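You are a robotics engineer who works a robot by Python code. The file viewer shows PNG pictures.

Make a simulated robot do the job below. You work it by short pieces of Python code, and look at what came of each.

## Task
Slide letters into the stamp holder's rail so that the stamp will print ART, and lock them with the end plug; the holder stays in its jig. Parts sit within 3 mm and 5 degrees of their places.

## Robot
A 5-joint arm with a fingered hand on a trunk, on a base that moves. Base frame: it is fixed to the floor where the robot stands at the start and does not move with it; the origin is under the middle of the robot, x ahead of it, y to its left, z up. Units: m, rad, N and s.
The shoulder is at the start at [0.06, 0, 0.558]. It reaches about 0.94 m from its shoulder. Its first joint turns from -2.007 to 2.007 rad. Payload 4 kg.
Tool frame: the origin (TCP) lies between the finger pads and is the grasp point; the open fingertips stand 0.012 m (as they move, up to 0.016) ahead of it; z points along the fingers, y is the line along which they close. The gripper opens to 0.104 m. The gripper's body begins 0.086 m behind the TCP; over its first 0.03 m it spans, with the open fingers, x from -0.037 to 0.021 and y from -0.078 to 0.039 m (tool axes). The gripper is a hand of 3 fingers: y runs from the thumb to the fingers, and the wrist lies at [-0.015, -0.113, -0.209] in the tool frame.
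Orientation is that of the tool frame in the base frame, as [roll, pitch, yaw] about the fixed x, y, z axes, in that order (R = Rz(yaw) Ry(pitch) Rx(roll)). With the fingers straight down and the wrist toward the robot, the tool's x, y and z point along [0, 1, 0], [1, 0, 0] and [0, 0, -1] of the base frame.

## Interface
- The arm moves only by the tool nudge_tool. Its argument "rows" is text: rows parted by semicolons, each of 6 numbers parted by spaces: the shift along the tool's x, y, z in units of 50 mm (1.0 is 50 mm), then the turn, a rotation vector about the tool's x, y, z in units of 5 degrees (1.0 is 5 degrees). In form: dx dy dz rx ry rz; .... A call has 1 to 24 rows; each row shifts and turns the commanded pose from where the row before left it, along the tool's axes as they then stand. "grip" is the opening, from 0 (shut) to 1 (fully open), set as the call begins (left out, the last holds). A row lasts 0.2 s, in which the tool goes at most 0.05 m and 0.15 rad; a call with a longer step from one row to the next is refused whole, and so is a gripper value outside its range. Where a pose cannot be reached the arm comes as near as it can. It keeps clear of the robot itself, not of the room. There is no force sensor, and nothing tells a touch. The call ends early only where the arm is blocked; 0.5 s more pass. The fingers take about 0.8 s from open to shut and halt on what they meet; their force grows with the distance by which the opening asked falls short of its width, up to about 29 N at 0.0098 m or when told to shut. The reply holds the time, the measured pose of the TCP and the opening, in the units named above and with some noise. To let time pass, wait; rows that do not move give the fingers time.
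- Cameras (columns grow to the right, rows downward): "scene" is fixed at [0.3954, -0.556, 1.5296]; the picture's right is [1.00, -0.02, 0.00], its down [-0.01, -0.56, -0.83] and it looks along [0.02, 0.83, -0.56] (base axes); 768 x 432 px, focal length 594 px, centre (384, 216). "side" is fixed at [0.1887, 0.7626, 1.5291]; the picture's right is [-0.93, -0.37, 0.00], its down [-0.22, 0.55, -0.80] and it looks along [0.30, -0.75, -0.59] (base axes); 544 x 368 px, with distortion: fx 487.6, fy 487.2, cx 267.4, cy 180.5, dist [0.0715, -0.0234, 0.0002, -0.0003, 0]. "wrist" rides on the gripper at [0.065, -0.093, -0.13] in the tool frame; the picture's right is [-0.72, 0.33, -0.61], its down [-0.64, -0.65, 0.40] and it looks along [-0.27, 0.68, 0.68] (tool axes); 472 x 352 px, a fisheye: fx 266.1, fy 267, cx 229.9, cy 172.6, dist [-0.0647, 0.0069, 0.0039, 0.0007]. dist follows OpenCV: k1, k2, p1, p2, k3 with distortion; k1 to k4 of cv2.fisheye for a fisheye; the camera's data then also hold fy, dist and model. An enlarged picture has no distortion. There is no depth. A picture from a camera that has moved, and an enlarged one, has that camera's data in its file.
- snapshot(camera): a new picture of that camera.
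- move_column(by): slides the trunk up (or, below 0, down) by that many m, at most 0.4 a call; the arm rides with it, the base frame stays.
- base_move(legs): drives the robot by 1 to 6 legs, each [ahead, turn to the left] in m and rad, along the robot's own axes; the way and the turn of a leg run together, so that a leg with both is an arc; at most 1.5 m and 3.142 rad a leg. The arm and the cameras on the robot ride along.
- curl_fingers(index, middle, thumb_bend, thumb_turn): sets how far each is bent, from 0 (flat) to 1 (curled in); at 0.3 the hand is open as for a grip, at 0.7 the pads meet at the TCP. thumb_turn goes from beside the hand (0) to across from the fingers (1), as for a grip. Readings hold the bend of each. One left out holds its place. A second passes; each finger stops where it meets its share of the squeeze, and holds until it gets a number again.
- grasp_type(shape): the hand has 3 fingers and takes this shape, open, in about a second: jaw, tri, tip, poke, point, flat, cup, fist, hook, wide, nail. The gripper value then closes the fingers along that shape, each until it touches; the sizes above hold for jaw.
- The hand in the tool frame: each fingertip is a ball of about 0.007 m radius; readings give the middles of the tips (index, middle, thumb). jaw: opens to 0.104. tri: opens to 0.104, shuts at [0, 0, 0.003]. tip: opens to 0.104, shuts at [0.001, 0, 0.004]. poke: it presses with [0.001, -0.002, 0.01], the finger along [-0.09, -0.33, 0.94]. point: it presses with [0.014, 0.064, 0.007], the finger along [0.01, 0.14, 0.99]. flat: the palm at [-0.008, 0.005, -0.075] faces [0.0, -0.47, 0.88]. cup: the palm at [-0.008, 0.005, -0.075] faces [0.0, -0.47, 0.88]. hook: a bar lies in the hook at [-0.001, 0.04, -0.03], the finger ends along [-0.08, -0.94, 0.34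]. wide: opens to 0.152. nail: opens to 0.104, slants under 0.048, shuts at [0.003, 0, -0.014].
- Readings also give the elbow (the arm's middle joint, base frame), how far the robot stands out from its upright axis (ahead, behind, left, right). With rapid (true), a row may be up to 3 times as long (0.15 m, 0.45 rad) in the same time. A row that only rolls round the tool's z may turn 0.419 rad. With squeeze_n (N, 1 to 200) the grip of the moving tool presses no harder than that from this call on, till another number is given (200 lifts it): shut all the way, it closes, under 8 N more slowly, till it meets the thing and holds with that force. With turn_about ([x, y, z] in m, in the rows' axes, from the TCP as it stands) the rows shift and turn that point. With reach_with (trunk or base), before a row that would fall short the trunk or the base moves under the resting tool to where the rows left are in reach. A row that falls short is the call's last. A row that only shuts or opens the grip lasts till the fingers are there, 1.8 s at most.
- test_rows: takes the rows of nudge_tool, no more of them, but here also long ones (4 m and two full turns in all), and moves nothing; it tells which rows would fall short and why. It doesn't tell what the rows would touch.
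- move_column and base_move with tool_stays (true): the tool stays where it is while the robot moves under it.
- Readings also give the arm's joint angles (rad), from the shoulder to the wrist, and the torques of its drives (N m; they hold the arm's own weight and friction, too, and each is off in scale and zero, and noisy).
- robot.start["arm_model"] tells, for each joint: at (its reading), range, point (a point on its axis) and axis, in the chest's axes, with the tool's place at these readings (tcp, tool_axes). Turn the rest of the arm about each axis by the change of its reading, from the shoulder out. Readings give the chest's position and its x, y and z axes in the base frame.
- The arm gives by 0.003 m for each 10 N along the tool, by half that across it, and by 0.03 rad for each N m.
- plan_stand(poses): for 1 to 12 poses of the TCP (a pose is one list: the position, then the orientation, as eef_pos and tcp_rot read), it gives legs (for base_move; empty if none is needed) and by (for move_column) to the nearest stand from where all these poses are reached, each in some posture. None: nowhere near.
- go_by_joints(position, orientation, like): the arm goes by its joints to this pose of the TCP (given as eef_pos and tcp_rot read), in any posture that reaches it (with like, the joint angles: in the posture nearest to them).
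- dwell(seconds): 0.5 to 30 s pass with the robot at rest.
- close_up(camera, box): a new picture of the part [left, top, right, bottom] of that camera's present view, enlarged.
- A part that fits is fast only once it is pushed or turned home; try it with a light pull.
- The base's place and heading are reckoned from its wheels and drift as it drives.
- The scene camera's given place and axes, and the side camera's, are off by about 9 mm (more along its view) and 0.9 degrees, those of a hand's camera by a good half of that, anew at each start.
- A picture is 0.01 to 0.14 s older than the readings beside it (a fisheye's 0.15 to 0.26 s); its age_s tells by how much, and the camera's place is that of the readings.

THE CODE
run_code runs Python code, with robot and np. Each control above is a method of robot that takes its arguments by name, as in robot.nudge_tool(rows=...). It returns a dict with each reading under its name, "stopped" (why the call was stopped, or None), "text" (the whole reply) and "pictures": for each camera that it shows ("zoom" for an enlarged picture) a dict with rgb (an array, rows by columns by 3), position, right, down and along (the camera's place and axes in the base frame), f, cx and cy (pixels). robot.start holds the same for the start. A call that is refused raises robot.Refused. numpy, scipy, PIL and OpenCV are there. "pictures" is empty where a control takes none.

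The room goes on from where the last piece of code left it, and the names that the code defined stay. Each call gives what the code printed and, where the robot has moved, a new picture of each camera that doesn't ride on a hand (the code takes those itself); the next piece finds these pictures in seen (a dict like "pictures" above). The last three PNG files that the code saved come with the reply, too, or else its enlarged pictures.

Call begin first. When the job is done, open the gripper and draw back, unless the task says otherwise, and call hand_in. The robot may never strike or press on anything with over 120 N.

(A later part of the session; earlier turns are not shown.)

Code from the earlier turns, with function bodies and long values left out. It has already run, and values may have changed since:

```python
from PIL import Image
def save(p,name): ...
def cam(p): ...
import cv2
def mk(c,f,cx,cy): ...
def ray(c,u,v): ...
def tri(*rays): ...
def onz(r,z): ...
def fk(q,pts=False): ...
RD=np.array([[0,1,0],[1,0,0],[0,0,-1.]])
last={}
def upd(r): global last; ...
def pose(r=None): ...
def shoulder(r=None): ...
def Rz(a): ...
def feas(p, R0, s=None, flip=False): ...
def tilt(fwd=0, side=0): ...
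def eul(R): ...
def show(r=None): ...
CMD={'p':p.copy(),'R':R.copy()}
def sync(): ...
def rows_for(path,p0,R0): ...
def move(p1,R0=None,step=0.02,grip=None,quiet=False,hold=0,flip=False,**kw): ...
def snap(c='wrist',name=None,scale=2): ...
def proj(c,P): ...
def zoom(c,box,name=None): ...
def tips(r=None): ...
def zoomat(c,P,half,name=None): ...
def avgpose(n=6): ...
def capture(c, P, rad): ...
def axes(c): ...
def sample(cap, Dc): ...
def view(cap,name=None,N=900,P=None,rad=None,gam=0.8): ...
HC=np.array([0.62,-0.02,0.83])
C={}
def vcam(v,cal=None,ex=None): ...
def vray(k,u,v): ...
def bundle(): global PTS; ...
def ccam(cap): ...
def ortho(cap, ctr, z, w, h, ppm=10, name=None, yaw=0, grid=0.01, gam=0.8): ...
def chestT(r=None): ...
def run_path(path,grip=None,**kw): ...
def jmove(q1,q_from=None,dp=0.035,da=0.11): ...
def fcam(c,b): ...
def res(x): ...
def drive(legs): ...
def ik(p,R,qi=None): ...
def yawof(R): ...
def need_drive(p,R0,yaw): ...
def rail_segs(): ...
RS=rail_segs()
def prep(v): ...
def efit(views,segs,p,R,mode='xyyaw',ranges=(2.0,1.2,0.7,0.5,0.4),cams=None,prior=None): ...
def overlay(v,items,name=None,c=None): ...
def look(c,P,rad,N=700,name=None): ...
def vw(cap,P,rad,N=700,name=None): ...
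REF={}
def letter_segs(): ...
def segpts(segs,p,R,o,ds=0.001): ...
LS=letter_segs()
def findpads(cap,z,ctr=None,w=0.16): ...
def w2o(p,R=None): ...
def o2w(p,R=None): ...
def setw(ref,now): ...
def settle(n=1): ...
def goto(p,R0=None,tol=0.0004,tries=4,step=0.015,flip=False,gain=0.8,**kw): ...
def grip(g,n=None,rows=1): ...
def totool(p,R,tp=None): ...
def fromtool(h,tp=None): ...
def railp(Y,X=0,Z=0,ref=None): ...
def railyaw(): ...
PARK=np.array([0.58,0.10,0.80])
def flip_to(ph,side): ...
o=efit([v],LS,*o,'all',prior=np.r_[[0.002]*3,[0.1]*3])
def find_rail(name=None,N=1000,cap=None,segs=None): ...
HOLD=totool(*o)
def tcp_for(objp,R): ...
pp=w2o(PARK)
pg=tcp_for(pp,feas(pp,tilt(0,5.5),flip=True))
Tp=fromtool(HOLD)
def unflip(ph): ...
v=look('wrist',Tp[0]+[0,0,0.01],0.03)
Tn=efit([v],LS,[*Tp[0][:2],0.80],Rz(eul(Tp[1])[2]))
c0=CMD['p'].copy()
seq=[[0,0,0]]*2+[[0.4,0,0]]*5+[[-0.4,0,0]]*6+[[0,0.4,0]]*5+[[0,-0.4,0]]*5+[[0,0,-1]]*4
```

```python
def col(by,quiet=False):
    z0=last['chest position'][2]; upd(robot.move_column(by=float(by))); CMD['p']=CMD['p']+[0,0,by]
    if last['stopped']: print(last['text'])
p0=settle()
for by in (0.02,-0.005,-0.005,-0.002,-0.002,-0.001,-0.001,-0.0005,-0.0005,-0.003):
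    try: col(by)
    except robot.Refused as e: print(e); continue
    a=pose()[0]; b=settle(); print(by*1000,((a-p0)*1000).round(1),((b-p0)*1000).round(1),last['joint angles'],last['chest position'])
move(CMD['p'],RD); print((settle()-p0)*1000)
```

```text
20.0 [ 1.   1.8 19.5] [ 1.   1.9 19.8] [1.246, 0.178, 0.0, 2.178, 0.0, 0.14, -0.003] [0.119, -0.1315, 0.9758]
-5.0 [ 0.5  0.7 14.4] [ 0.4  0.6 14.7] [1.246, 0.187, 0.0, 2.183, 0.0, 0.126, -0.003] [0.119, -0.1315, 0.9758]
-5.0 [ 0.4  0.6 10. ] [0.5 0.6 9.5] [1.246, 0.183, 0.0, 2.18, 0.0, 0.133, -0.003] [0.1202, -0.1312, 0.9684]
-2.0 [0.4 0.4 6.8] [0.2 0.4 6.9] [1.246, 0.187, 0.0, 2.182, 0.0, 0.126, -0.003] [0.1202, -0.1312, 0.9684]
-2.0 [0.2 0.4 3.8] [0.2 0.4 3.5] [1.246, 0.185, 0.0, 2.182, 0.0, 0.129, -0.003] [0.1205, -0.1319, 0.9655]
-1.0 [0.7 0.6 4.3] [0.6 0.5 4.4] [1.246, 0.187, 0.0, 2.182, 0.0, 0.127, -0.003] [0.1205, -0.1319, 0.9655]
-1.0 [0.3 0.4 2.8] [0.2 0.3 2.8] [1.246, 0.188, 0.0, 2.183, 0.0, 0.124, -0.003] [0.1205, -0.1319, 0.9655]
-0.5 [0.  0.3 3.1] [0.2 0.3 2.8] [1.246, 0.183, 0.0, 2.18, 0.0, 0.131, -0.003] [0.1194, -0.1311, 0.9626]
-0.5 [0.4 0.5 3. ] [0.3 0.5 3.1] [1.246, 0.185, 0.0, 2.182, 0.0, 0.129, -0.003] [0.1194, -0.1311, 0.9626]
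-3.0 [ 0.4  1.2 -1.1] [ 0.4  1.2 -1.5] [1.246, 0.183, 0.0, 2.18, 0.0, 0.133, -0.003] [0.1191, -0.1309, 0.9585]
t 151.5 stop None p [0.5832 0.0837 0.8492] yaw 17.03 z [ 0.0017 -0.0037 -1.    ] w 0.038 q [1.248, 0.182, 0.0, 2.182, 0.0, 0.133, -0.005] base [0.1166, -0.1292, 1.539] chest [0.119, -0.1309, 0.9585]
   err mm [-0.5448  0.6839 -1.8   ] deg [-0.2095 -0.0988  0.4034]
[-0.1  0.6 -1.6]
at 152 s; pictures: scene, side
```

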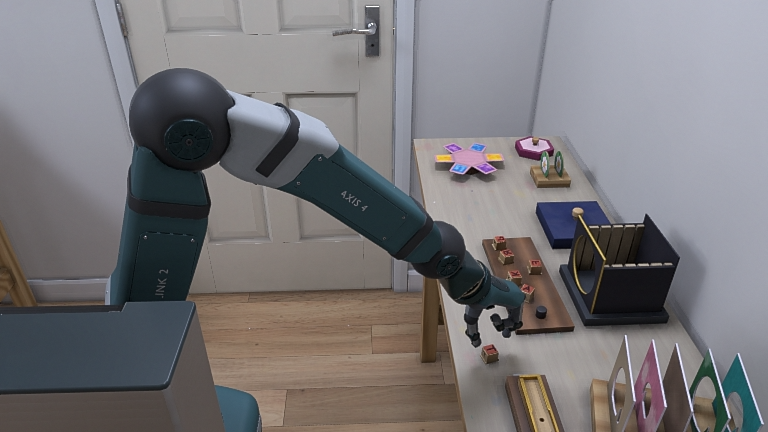

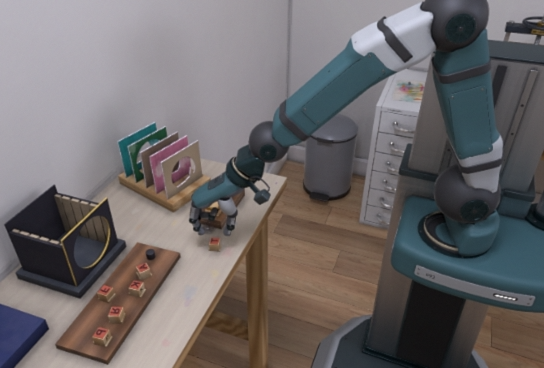

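```python
def pick(Ln,h,R0=RD,sq=8,g=0.32,lift=0.03,dy=-0.001):
    p,R=Ln; Rg=feas(p,R0); pin=np.array([0.0006,dy,0.0035])
    move(p+[0,0,h+0.025]-Rg@pin,R0,grip=g,quiet=True,step=0.012); settle()
    v=look('wrist',p+[0,0,0.012],0.03); p,R=efit([v],LS,p,R)
    pg=p+[0,0,h]-Rg@pin
    goto(pg+[0,0,0.0],R0,step=0.005,tol=0.0007,tries=6,gain=0.6)
    grip(0,sq); settle(); h0=totool(p,R); print(last['fingertips'])
    move(CMD['p']+[0,0,lift],R0,step=0.006,quiet=True); settle()
    return h0
def inhand(h,name=None,scene=True):
    o=fromtool(h); v=look('wrist',o[0]+[0,0,0.012],0.03,700); vs=[v]; cams=[vcam(v)]
    o=efit([v],LS,*o,'all',prior=np.r_[[0.002]*3,[0.1]*3])
    if name: overlay(v,[(LS,*o)],name)
    hh=totool(*o); print('  in tool',hh[0]*1000,'rel yaw %.2f'%((np.degrees(eul(o[1])[2])-yawof(pose()[1])+90)%180-90))
    return hh
HOLD=pick(Tn,0.016,lift=0.06); print(HOLD[0])
HOLD=inhand(HOLD,'a.png')
move(railp(-0.074,0,0.075),RD,step=0.015); settle()
v,rn=find_rail('b.png')
HOLD=inhand(HOLD)
```

```text
fit [0.5854 0.0823 0.8   ] rpy [ 0.    0.   15.75] med res 0.09 mm n 132
   e [ 1.9312 -1.2723 -1.    ]
   e [ 0.1312  1.3277 -0.1   ]
   e [-0.1688 -0.3723 -0.6   ]
t 157.5 stop None p [0.5864 0.0816 0.8189] yaw 16.63 z [ 0.0011 -0.0017 -1.    ] w 0.0349 q [1.253, 0.251, 0.0, 2.199, 0.0, 0.045, -0.003] base [0.1166, -0.1292, 1.539] chest [0.1191, -0.1309, 0.9585]
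grip None 0.0215 [[0.0009, 0.0155, 0.0031], [-0.0082, -0.0047, -0.0513], [0.0003, -0.0152, 0.0022]] [0.5863, 0.0816, 0.8188]
[[-0.0004, 0.0167, 0.0029], [-0.0077, -0.0043, -0.056], [0.0, -0.0144, 0.0024]]
[ 0.0009 -0.0007  0.0189]
  fit [0.5819 0.0814 0.8611] rpy [-1.18 10.83 12.53] med res 0.05 mm n 96
  in tool [ 1.7972 -3.296  18.1292] rel yaw -4.10
t 165.2 stop None p [ 0.6248 -0.0649  0.9059] yaw -0.96 z [-0.0006  0.002  -1.    ] w 0.0202 q [1.557, 0.122, 0.0, 2.065, 0.0, 0.309, 0.002] base [0.1166, -0.1292, 1.539] chest [0.119, -0.1308, 0.9585]
   err mm [ 0.0046  1.924  -2.5593] deg [0.1152 0.0317 0.2881]
  coarse [40.5368 -0.0014 -0.001   0.    ]
  fit [0.6247 0.0063 0.8335] rpy [ 0.    0.   -0.89] med res 0.06 mm n 438
  frame yaw -2.38 [0.001  0.0066 0.    ]
  fit [ 0.6229 -0.0631  0.8894] rpy [-0.64  4.32 -1.86] med res 0.05 mm n 128
  in tool [ 1.3147 -1.5168 16.8297] rel yaw -0.90
at 166 s; pictures: scene, side, a.png, b.png
```

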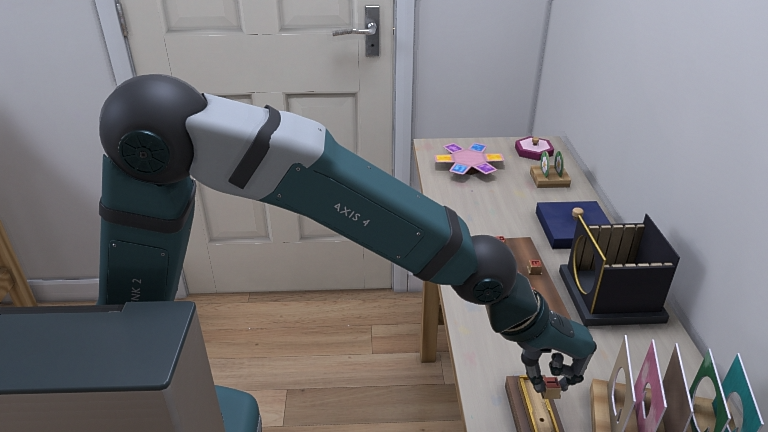

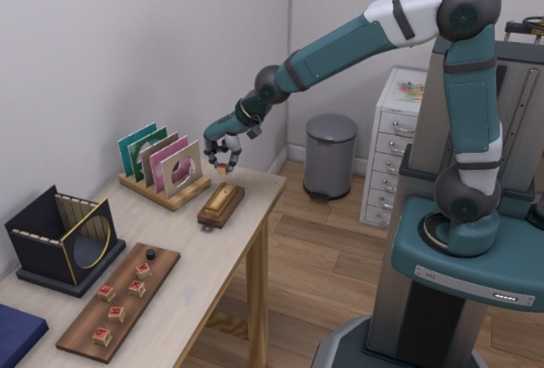

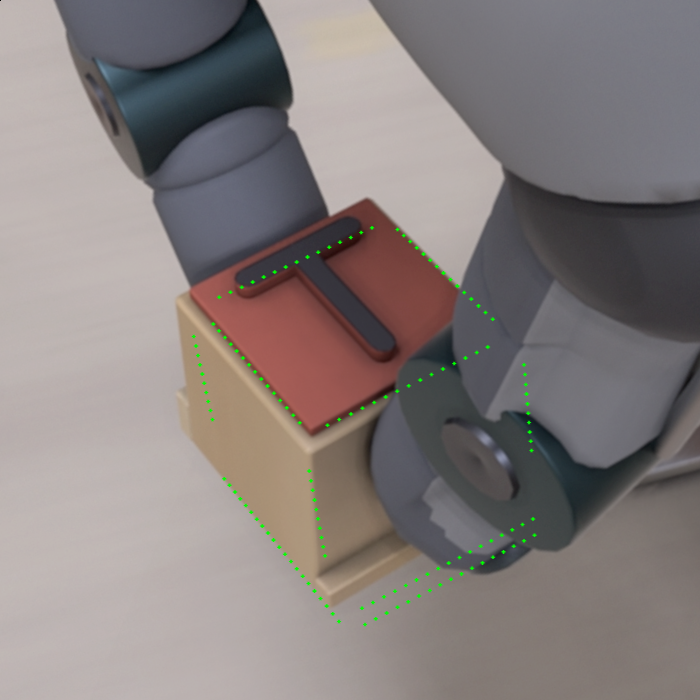

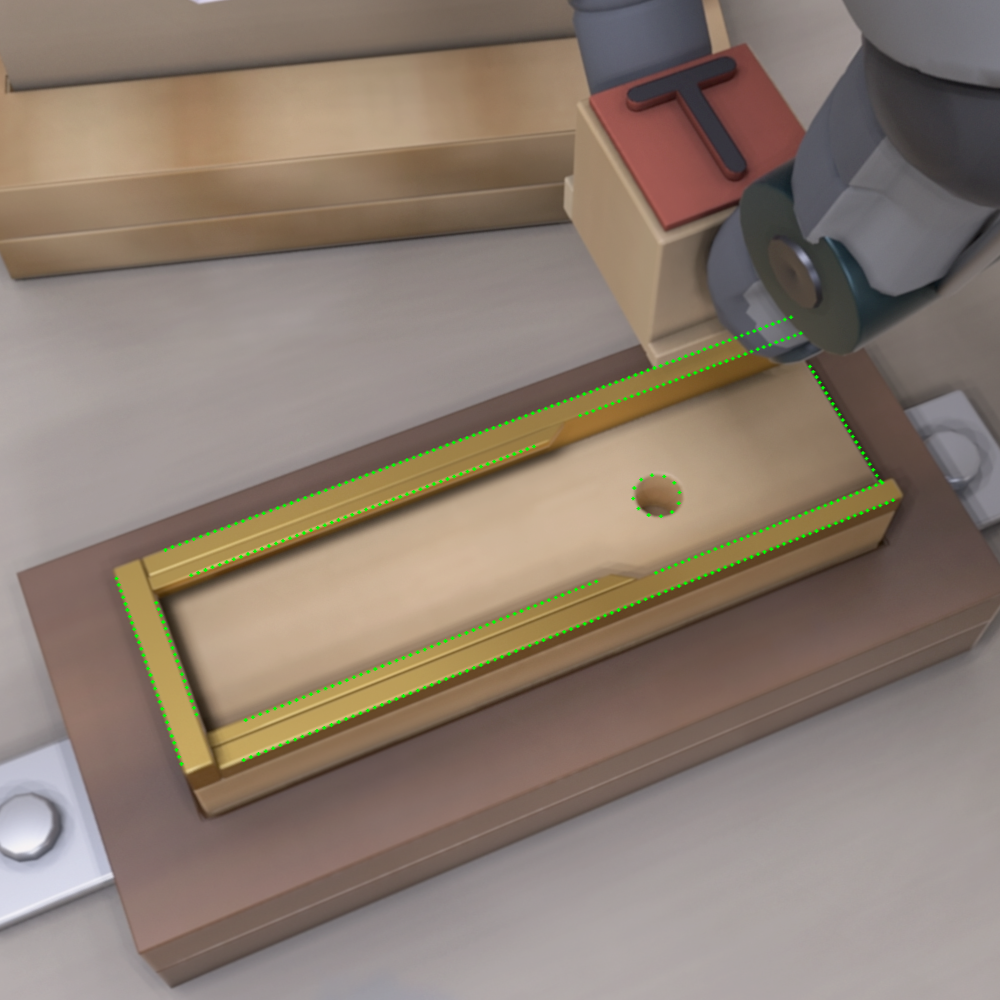

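```python
REFS=efit([vw(C['hs'],HC+[0,0.01,0],0.06,1000)],RS,*REF['rail'],'xyyaw',ranges=(1,.6,.4))
REFD=efit([vw(C['hd'],HC,0.07,1000)],RS,*REF['rail'],'xyyaw',ranges=(1,.6,.4))
print(REF['rail'][0])
def ocam(v):
    c=vcam(v); k=v['cap']['c']
    if k=='wrist': return c
    ref=REFS if k=='scene' else REFD; now=w2o(*REF['rail']); Rr=now[1]@ref[1].T
    c=dict(c); c['position']=Rr@(c['position']-ref[0])+now[0]
    for a in('right','down','along'): c[a]=Rr@c[a]
    return c
def olook(c,P,rad,N=700,name=None):
    return look(c,P if c=='wrist' else o2w(P),rad,N,name)
def edgemap(v,sig=2):
    if 'G' not in v:
        lab=prep(v); G=np.sqrt(sum(cv2.Sobel(lab[...,k],cv2.CV_32F,a,b)**2*w for k,w in((0,.5),(1,3),(2,2)) for a,b in((1,0),(0,1)))); v['G']=cv2.GaussianBlur(np.minimum(G,25),(0,0),sig)
    return v['G']
def coarse(vs,cams,segs,p,R,r=0.003,st=0.0005,zr=None):
    g=np.arange(-r,r+1e-9,st); gz=g if zr is None else np.arange(-zr,zr+1e-9,st)
    Dd=np.array(np.meshgrid(g,g,gz)).reshape(3,-1).T; sc=np.zeros(len(Dd))
    for v,c in zip(vs,cams):
        P,_,K=segpts(segs,p,R,c['position']); Q=p+P@R.T; G=edgemap(v,3)
        uv=np.clip(proj(c,(Q[None]+Dd[:,None]).reshape(-1,3)),0,v['N']-1).astype(int); sc+=(G[uv[:,1],uv[:,0]].reshape(len(Dd),-1)*np.where(K=='pad',1.5,1)).mean(1)
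    return p+Dd[np.argmax(sc-200*np.linalg.norm(Dd,axis=1))]
def inhand(h,name=None,cs=('wrist','scene'),extra=[],r=0.003):
    o=fromtool(h); vs=[olook(c,o[0]+[0,0,0.01],0.028,600) for c in cs]; cams=[ocam(v) for v in vs]
    p=coarse(vs,cams,LS,*o,r=r) if r else o[0]
    o=efit(vs,LS,p,o[1],'all',ranges=(1.0,0.7,0.5,0.4,0.4),cams=cams,prior=np.r_[[0.002]*3,[0.1]*3])
    if name: Image.fromarray(np.hstack([overlay(v,[(LS,*o)]+extra,c=c) for v,c in zip(vs,cams)])).save(name)
    hh=totool(*o); print('  in tool',hh[0]*1000,'rel yaw %.2f'%((np.degrees(eul(o[1])[2])-yawof(pose()[1])+90)%180-90))
    inrail(o); return hh
def inrail(o):
    p,R=w2o(*REF['rail']); x=R.T@(o[0]-p)*1000; e=np.degrees(eul(R.T@o[1])); print('  in rail mm',x.round(2),'rpy',e.round(2)); return x,e
HOLD=(np.array([0.0005,0.0005,0.0189]),RD.T)
HOLD=inhand(HOLD,'a.png')
move(railp(-0.074,0,0.035),RD,step=0.01); settle()
v,rn=find_rail()
HOLD=inhand(HOLD,'b.png',extra=[(RS,*rn)])
```

```text
fit [0.6233 0.0264 0.8335] rpy [0.   0.   1.28] med res 0.04 mm n 407
  fit [0.6237 0.025  0.8335] rpy [0.   0.   1.32] med res 0.06 mm n 446
[0.6232 0.0256 0.8335]
  fit [ 0.6253 -0.0635  0.8884] rpy [-0.67  0.97 -0.44] med res 0.07 mm n 254
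  in tool [ 0.8727  0.8483 17.8097] rel yaw 0.52
  in rail mm [  1.64 -69.86  54.93] rpy [-0.67  0.97  0.45]
t 167.1 stop None p [ 0.6233 -0.0673  0.8696] yaw -1.08 z [ 0.0006 -0.002  -1.    ] w 0.0202 q [1.562, 0.183, 0.0, 2.117, 0.0, 0.197, -0.002] base [0.1166, -0.1292, 1.539] chest [0.119, -0.1309, 0.9585]
   err mm [-0.2453  0.3571  1.1407] deg [-0.1153 -0.0315  0.2716]
  coarse [36.088   0.0007 -0.001   0.    ]
  fit [0.6256 0.0052 0.8335] rpy [ 0.    0.   -0.93] med res 0.06 mm n 380
  frame yaw -2.41 [0.0018 0.0059 0.    ]
  fit [ 0.6247 -0.067   0.8484] rpy [-0.89  0.95 -0.6 ] med res 0.07 mm n 255
  in tool [ 0.4433  1.062  17.8677] rel yaw 0.48
  in rail mm [  0.28 -72.26  14.97] rpy [-0.89  0.95  0.33]
at 168 s; pictures: scene, side, a.png, b.png
```

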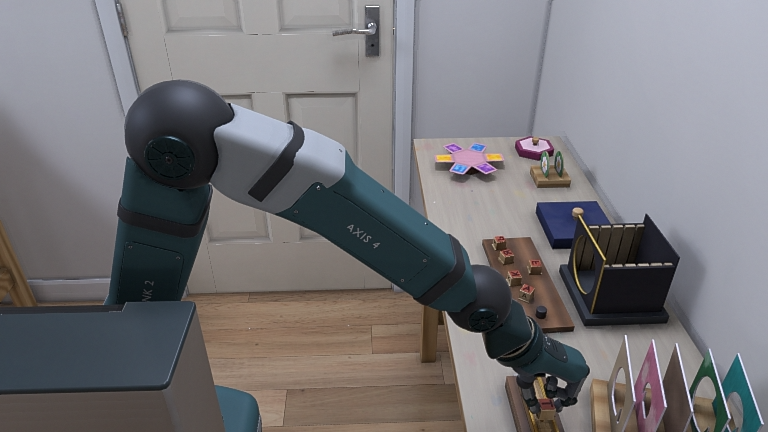

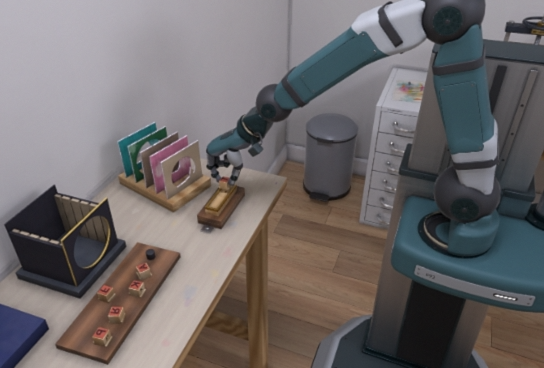

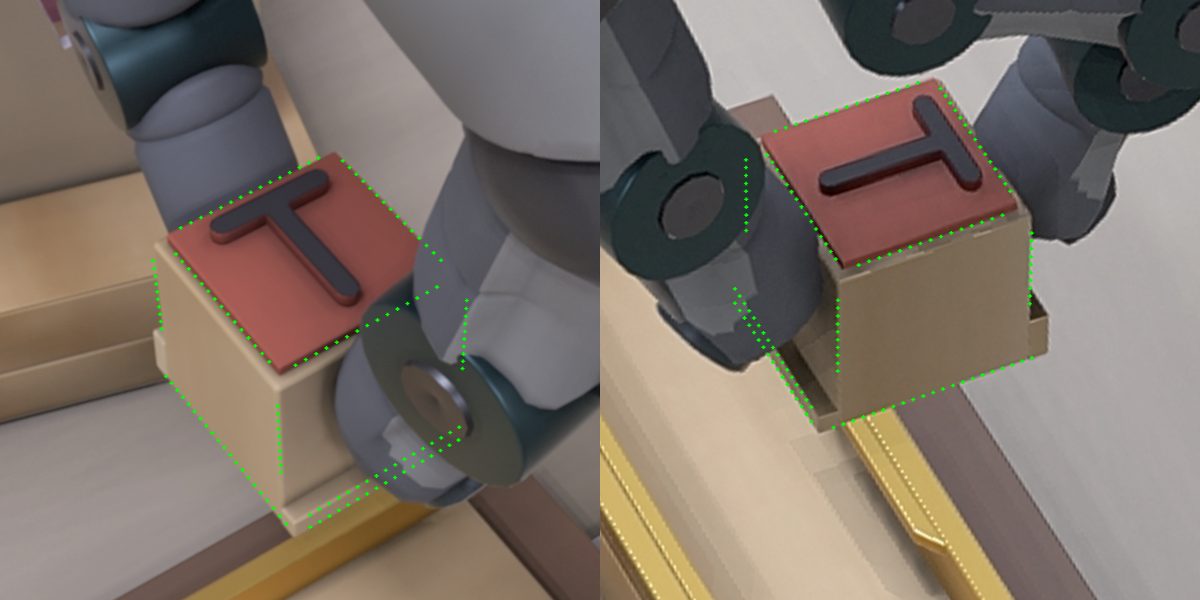

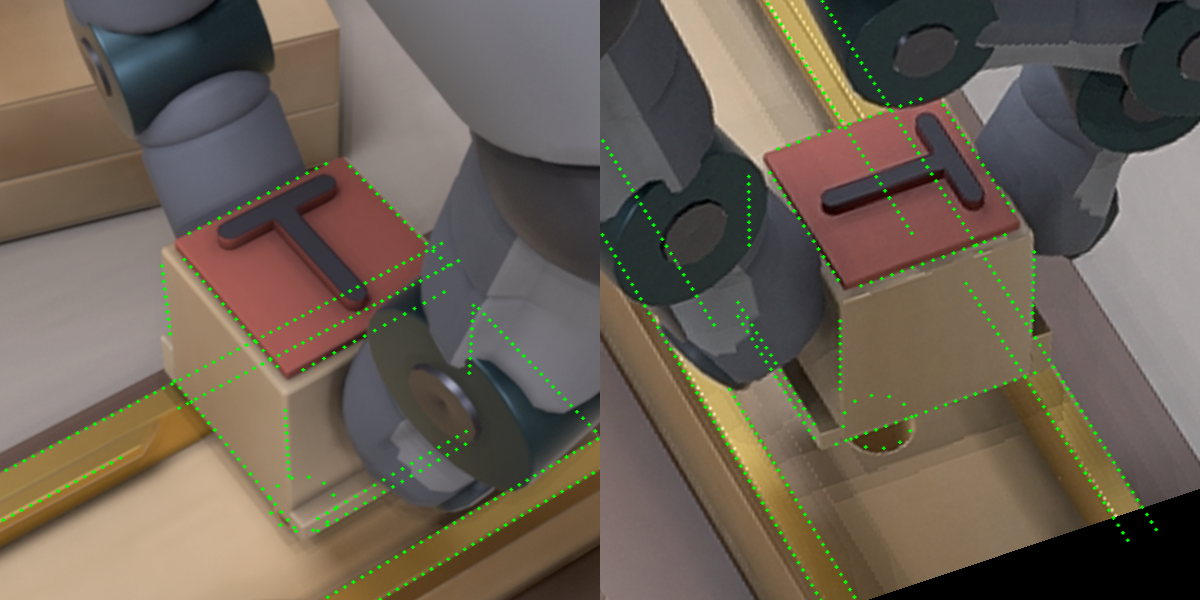

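```python
import io,contextlib
def quiet(f,*a,**k):
    with contextlib.redirect_stdout(io.StringIO()): return f(*a,**k)
def measure(name=None,r=0.0015):
    global HOLD
    v,rn=quiet(find_rail)
    HOLD=quiet(inhand,HOLD,name,r=r)
    x,e=inrail(fromtool(HOLD)); return x,e
def rmove(dx=0,dy=0,dz=0,R0=RD,step=0.004):
    move(CMD['p']+w2o(*REF['rail'])[1]@np.array([dx,dy,dz])/1000,R0,quiet=True,step=step); settle()
def servo(tx,ty,tz,tol=(0.3,1.2,1.2),tries=10):
    for i in range(tries):
        x,e=quiet(inrail,fromtool(HOLD)); d=np.array([tx,ty,tz])-x; print('   ',x.round(2))
        if (abs(d)<tol).all(): break
        rmove(*(d*np.where(abs(d)>2,0.9,0.6)))
servo(0,-75,10.5)
x,e=measure('a.png')
```

```text
[  0.28 -72.26  14.97]
    [  0.21 -74.94  11.97]
    [ -0.39 -74.85  10.57]
    [ -0.29 -74.84  10.57]
  in rail mm [  0.67 -73.85   9.28] rpy [-0.56  0.91 -2.25]
at 171 s; pictures: scene, side, a.png
```

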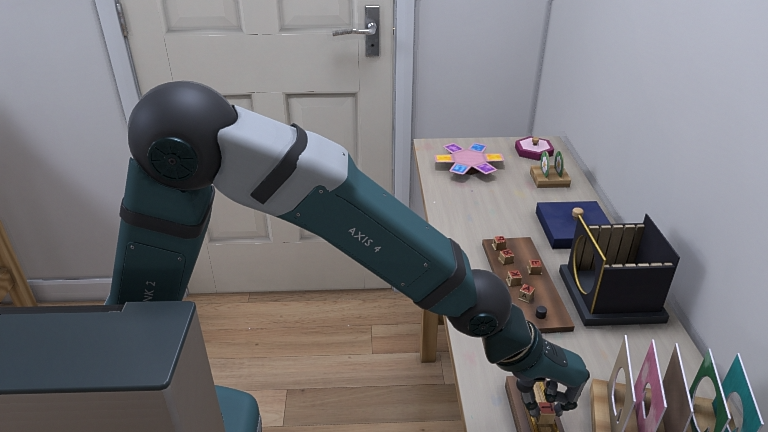

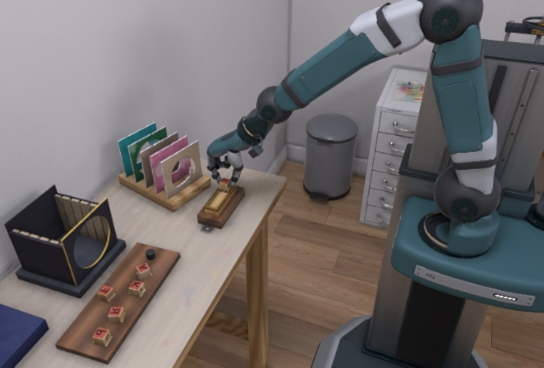

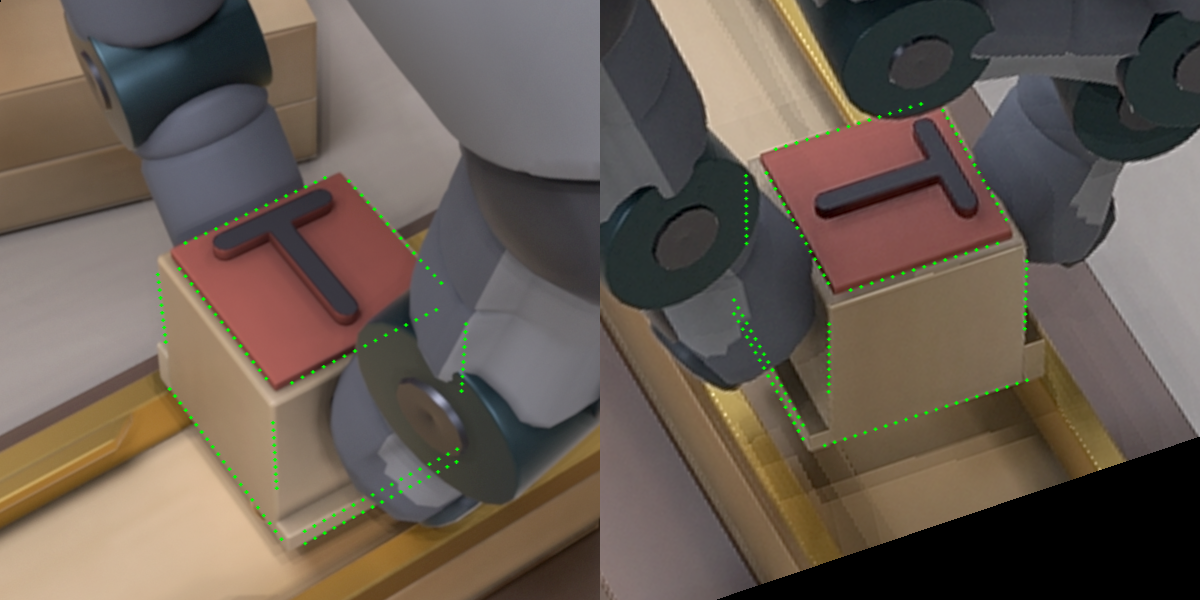

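```python
print(railyaw(),w2o(*REF['rail'])[0], rn[0])
setw(REF['rail'],rn)
def refit_rail(name=None,segs=None):
    p,R=w2o(*REF['rail']); v=look('wrist',p+R@[0,-0.048,0.003],0.07,1000); sg=segs or RS
    p=coarse([v],[vcam(v)],sg,p,R,r=0.0015,st=0.0003,zr=0)
    now=efit([v],sg,p,R,'xyyaw',ranges=(.6,.5,.4),prior=np.r_[[0.002]*3,[0.003]*3]); setw(REF['rail'],now)
    if name: overlay(v,[(sg,*now)],name)
    return v,now
v,rn=refit_rail('b.png')
def measure(name=None,r=0.0015,segs=None):
    global HOLD
    v,rn=quiet(refit_rail,segs=segs)
    HOLD=quiet(inhand,HOLD,name,r=r)
    print('  rail',rn[0],round(railyaw(),2),'hold',HOLD[0]*1000)
    x,e=inrail(fromtool(HOLD)); return x,e
x,e=measure('a.png')
```

```text
-0.8533314539130664 [0.6246 0.0047 0.8335] [0.6256 0.0052 0.8335]
  frame yaw -2.41 [0.0018 0.0059 0.    ]
  fit [0.6246 0.0047 0.8335] rpy [ 0.    0.   -0.86] med res 0.08 mm n 375
  frame yaw -2.34 [0.0008 0.0046 0.    ]
  rail [0.6246 0.0047 0.8335] -0.87 hold [ 0.8788  1.1058 19.1428]
  in rail mm [  0.65 -73.87   9.3 ] rpy [-0.55  0.91 -2.21]
at 171 s; pictures: b.png, a.png
```

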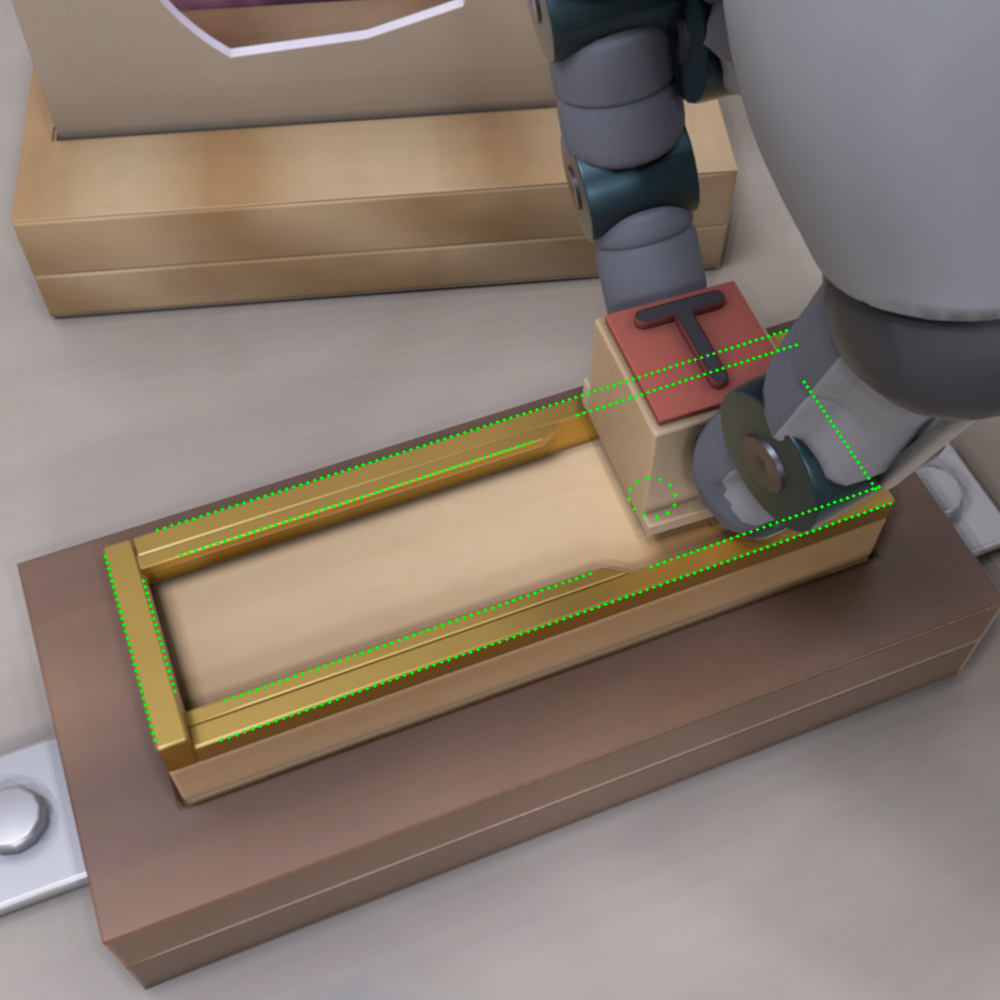

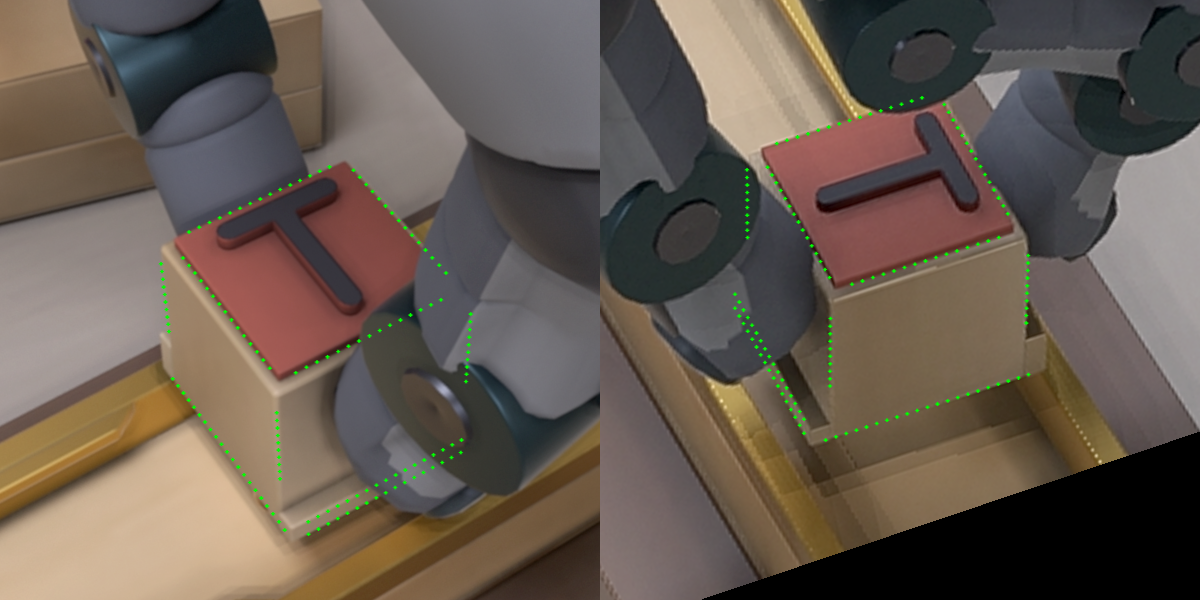

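```python
for i in range(4):
    upd(robot.dwell(seconds=1.0)); print(last['time_s'],last['fingertips'],last['bend'],last['gripper_width'],last['eef_pos'],round(yawof(pose()[1]),2))
    x,e=measure()
```

```text
171.5 [[-0.0004, 0.0167, 0.0029], [-0.0077, -0.003, -0.0578], [-0.0007, -0.0152, 0.0019]] [0.63, 1.0, 0.64, 1.0] 0.0195 [0.623, -0.07, 0.8619] -1.71
  rail [0.6246 0.0047 0.8335] -0.87 hold [ 0.6197  1.1748 19.289 ]
  in rail mm [  0.75 -74.15   9.15] rpy [-0.69  0.53 -1.23]
172.5 [[-0.0004, 0.0167, 0.0029], [-0.0077, -0.003, -0.0578], [-0.0007, -0.0152, 0.0019]] [0.63, 1.0, 0.64, 1.0] 0.0195 [0.623, -0.07, 0.8619] -1.71
  rail [0.6246 0.0048 0.8335] -0.88 hold [ 0.5691  1.1416 19.2364]
  in rail mm [  0.7  -74.22   9.2 ] rpy [-0.69  0.61 -1.11]
173.5 [[-0.0004, 0.0167, 0.0029], [-0.0077, -0.003, -0.0578], [-0.0007, -0.0152, 0.0019]] [0.63, 1.0, 0.64, 1.0] 0.0195 [0.623, -0.07, 0.8619] -1.71
  rail [0.6246 0.0047 0.8335] -0.87 hold [ 0.5503  1.1461 19.2466]
  in rail mm [  0.7  -74.2    9.19] rpy [-0.7   0.63 -1.05]
174.5 [[-0.0004, 0.0167, 0.0029], [-0.0077, -0.003, -0.0578], [-0.0007, -0.0152, 0.0019]] [0.63, 1.0, 0.64, 1.0] 0.0195 [0.623, -0.07, 0.8619] -1.71
  rail [0.6246 0.0047 0.8335] -0.88 hold [ 0.5523  1.1144 19.2385]
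  in rail mm [  0.69 -74.2    9.2 ] rpy [-0.71  0.63 -1.07]
at 175 s; pictures: scene, side, 747_zoom.png, 748_zoom.png, 750_zoom.png
```

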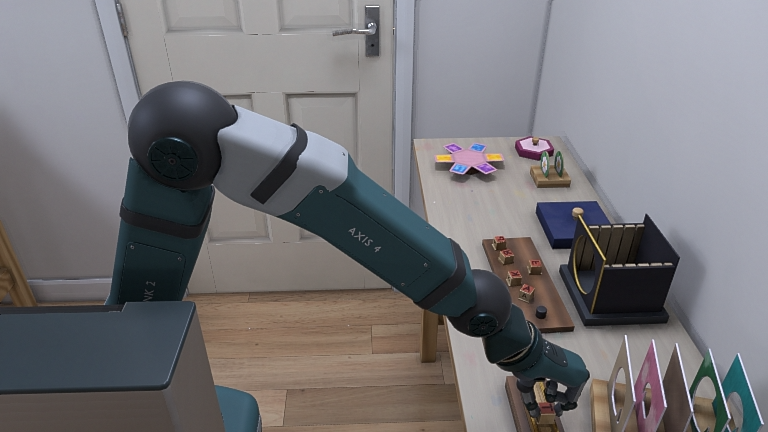

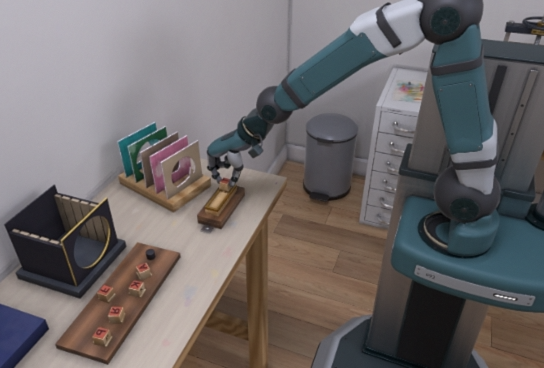

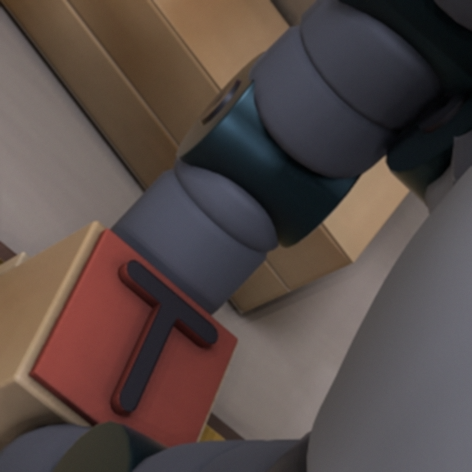

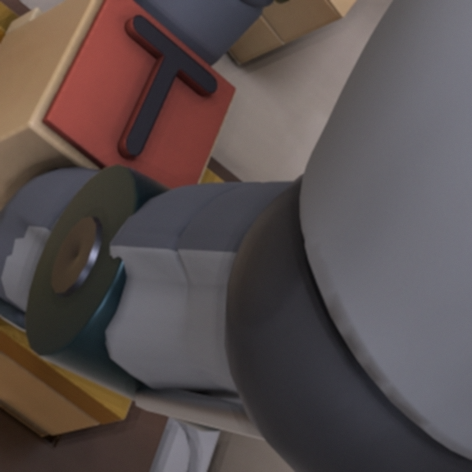

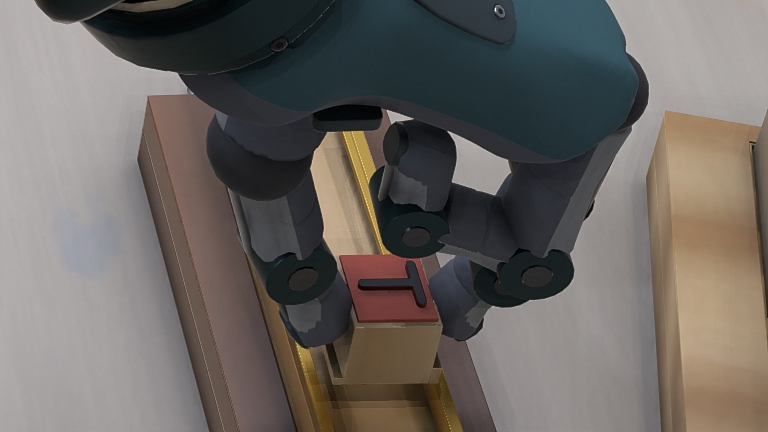

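```python
servo(-0.2,-74.5,9.5,tol=(0.3,1.5,1.3))
x,e=measure()
if abs(x[0]+0.1)<0.5:
    col((5.8-x[2])/1000); settle()
x,e=measure('a.png')
```

```text
[  0.69 -74.2    9.2 ]
    [  0.69 -74.2    9.2 ]
    [ -0.3  -74.82   9.5 ]
  rail [0.6248 0.0063 0.8335] -0.88 hold [ 1.3519  1.1097 18.214 ]
  in rail mm [ -0.53 -75.57  10.53] rpy [-0.72  0.69 -0.86]
  rail [0.6251 0.0066 0.8335] -0.89 hold [ 1.1673  0.9871 18.3773]
  in rail mm [ -0.66 -76.23   6.16] rpy [-0.91  0.76 -0.71]
at 177 s; pictures: scene, side, a.png
```

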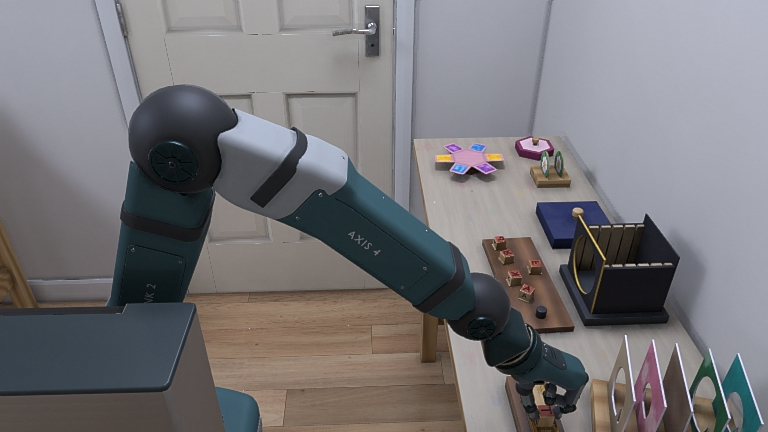

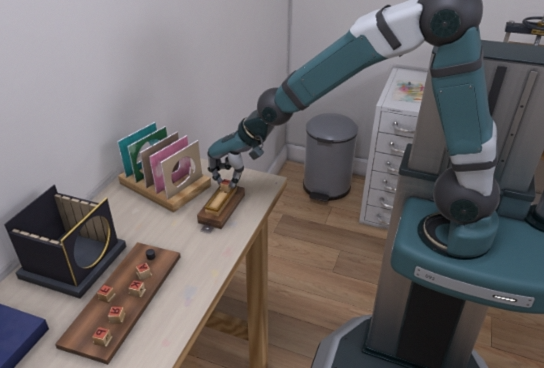

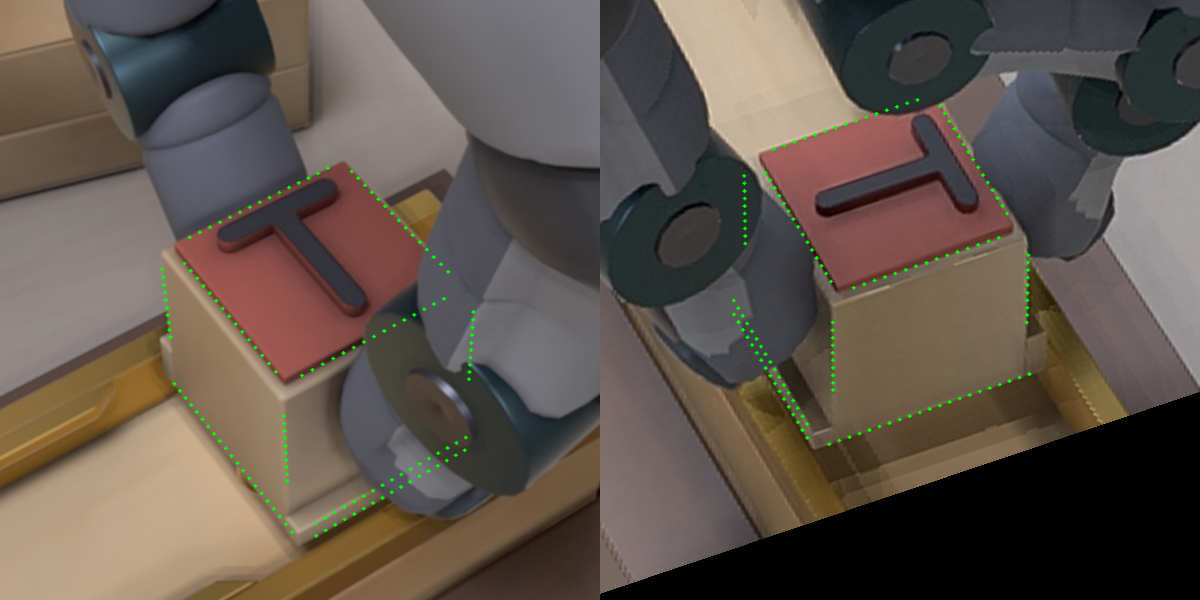

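```python
for i in range(4):
    rmove(dx=0.6,dy=0.3); x,e=measure()
    if x[0]>-0.15: break
if -0.3<x[0]<0.9 and x[2]<7.2:
    col((2.5-x[2])/1000); settle()
x,e=measure('a.png'); print(last['fingertips'],last['joint torques'])
```

```text
rail [0.6256 0.0062 0.8335] -0.74 hold [ 0.394   1.9449 19.5447]
  in rail mm [ -0.42 -75.77   5.39] rpy [-1.39  0.51  3.04]
  rail [0.6252 0.0064 0.8335] -0.73 hold [ 0.4526  1.5917 18.7465]
  in rail mm [  0.21 -75.31   5.19] rpy [-1.43  0.88  1.22]
  rail [0.6261 0.0049 0.8335] -0.73 hold [-0.1095  1.4669 19.5006]
  in rail mm [ -0.13 -75.64   3.44] rpy [-1.23  1.47  1.31]
[[-0.0004, 0.0167, 0.0029], [-0.0077, -0.003, -0.0578], [-0.0013, -0.0155, 0.0025]] [0.11, -11.56, 0.17, -6.21, 0.02, -0.71, 0.05]
at 180 s; pictures: scene, side, a.png
```

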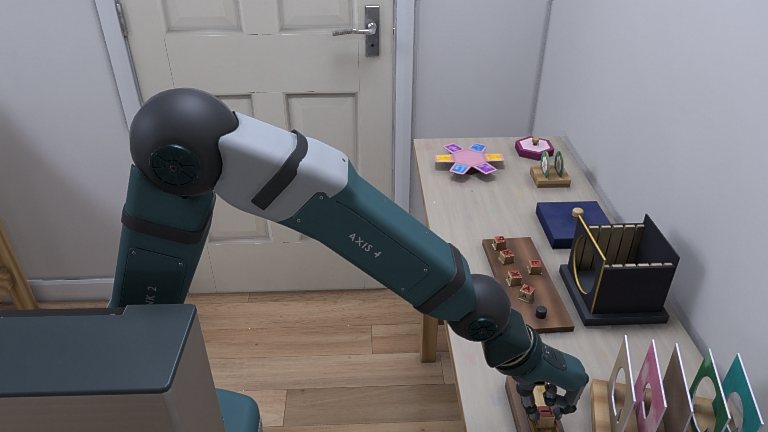

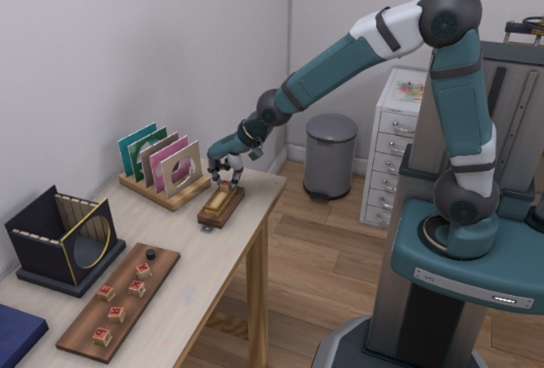

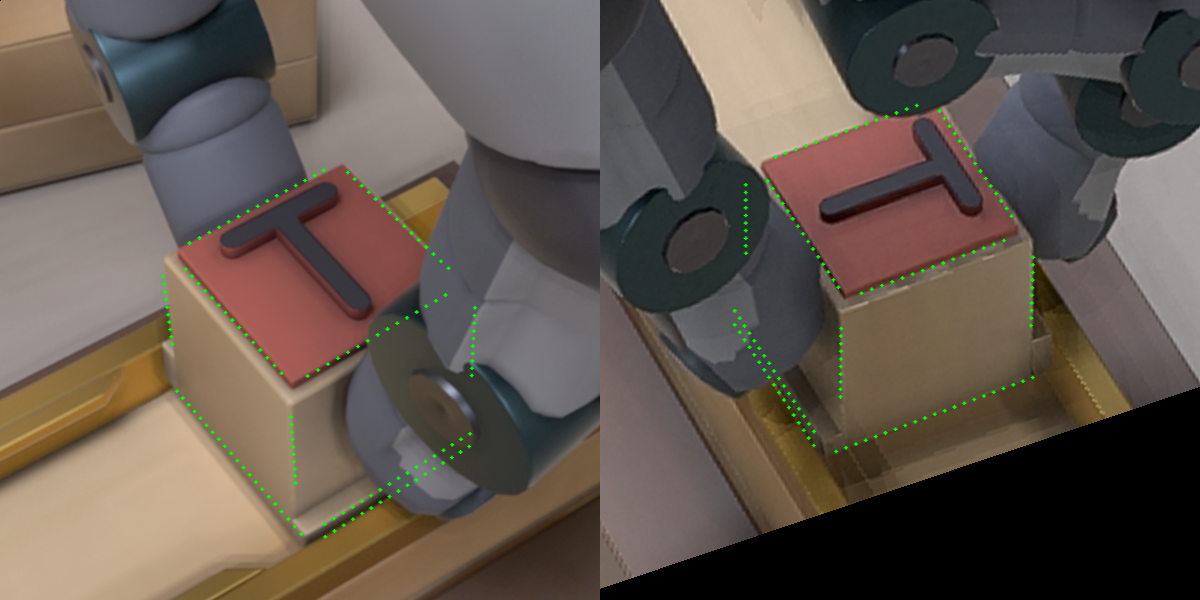

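```python
col(-0.003); settle(); x,e=measure('a.png'); print(last['fingertips'],last['joint torques'])
```

```text
rail [0.626  0.0046 0.8335] -0.85 hold [-0.7301  2.404  17.7969]
  in rail mm [  0.27 -75.5    1.04] rpy [ 0.41 -0.18  0.82]
[[-0.0004, 0.0167, 0.0029], [-0.0077, -0.003, -0.0578], [-0.0013, -0.0155, 0.0025]] [0.06, -11.3, 0.01, -5.97, 0.0, -0.59, 0.05]
at 181 s; pictures: scene, side, a.png
```

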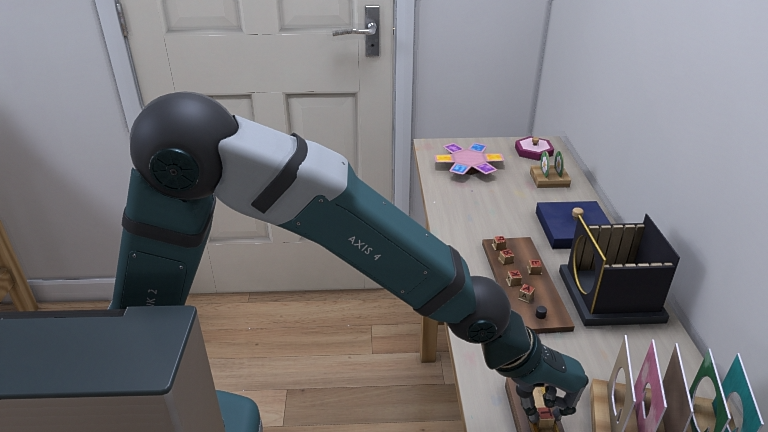

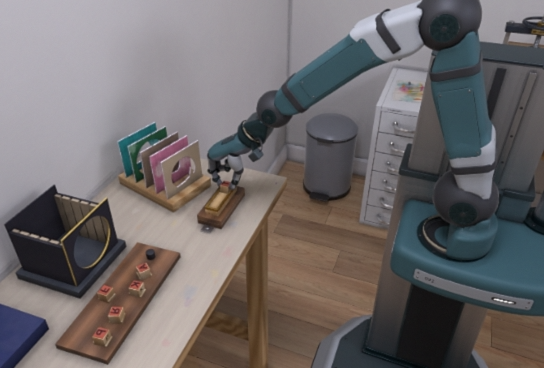

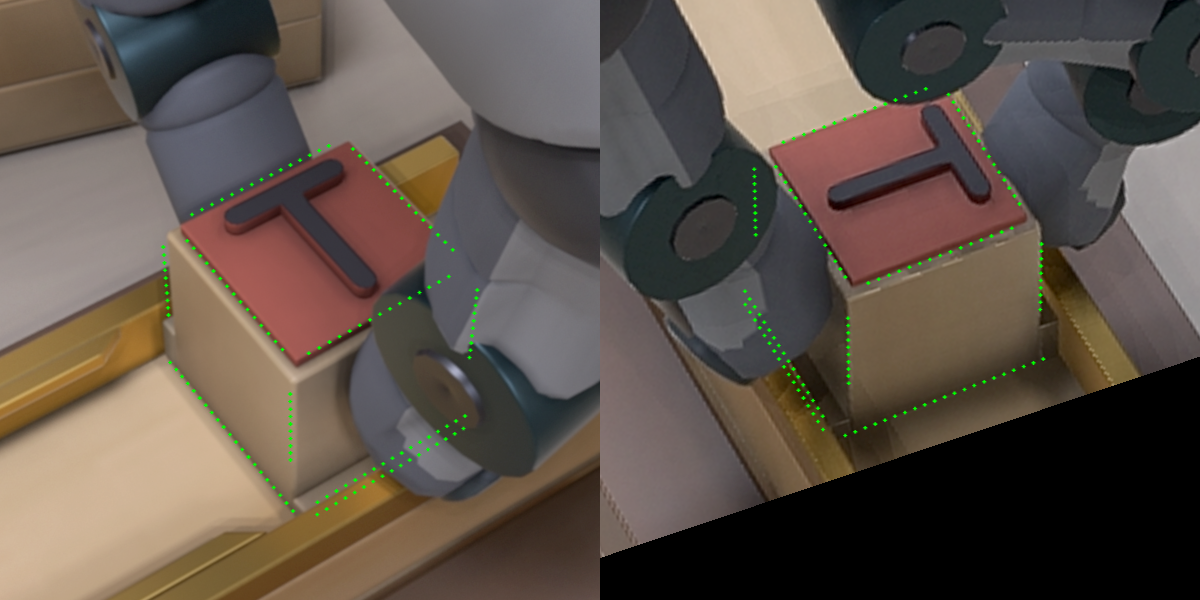

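```python
grip(0.33)
move(CMD['p']+[0,0,0.045],RD,step=0.008); settle()
def where(Y,name=None,cs=('wrist','scene'),mode='all',r=0.002,refit=True):
    if refit: quiet(refit_rail)
    p,R=w2o(*REF['rail']); o=(railp(Y/1000),R); vs=[olook(c,o[0]+[0,0,0.01],0.028,600) for c in cs]; cams=[ocam(v) for v in vs]
    p=coarse(vs,cams,LS,*o,r=r,zr=0.001)
    o=quiet(efit,vs,LS,p,o[1],mode,ranges=(1.0,0.7,0.5,0.4,0.4),cams=cams,prior=np.r_[[0.002]*3,[0.1]*3])
    if name: Image.fromarray(np.hstack([overlay(v,[(LS,*o)],c=c) for v,c in zip(vs,cams)])).save(name)
    return inrail(o)
where(-75.5,'a.png')
move(railp(-0.095,0,0.085),RD,step=0.012)
upd(robot.grasp_type(shape='poke')); settle(); print(last['fingertips'],last['bend'])
olook('scene',pose()[0]+[0,0,0.02],0.06,700,'b.png'); olook('side',pose()[0]+[0,0,0.02],0.06,700,'c.png');
```

```text
grip None 0.0347 [[-0.0001, 0.0237, 0.0045], [-0.0089, -0.0046, -0.0483], [0.0006, -0.0254, 0.0041]] [0.6228, -0.0701, 0.8521]
t 184.3 stop None p [ 0.6219 -0.0705  0.8972] yaw -1.71 z [ 0.0006 -0.     -1.    ] w 0.0341 q [1.569, 0.115, 0.0, 2.07, 0.0, 0.309, 0.0] base [0.1166, -0.1292, 1.539] chest [0.1211, -0.131, 0.9476]
   err mm [-1.6758 -0.4847 -1.2458] deg [-0.001  -0.0339 -0.0946]
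  in rail mm [  0.43 -74.61   0.06] rpy [ 0.05 -0.07  0.18]
t 185.8 stop None p [ 0.6226 -0.0885  0.9182] yaw -3.71 z [ 0.0006 -0.     -1.    ] w 0.0341 q [1.606, 0.087, 0.0, 2.04, 0.0, 0.367, 0.0] base [0.1166, -0.1292, 1.539] chest [0.1212, -0.131, 0.9476]
   err mm [-0.824   0.6156 -0.2593] deg [-0.0022 -0.0339  0.0856]
[[0.0028, 0.0003, 0.0034], [-0.0084, -0.0045, -0.0477], [0.0086, -0.0042, -0.039]] [0.71, 0.93, 1.0, 0.98]
at 188 s; pictures: scene, side, a.png, b.png, c.png
```

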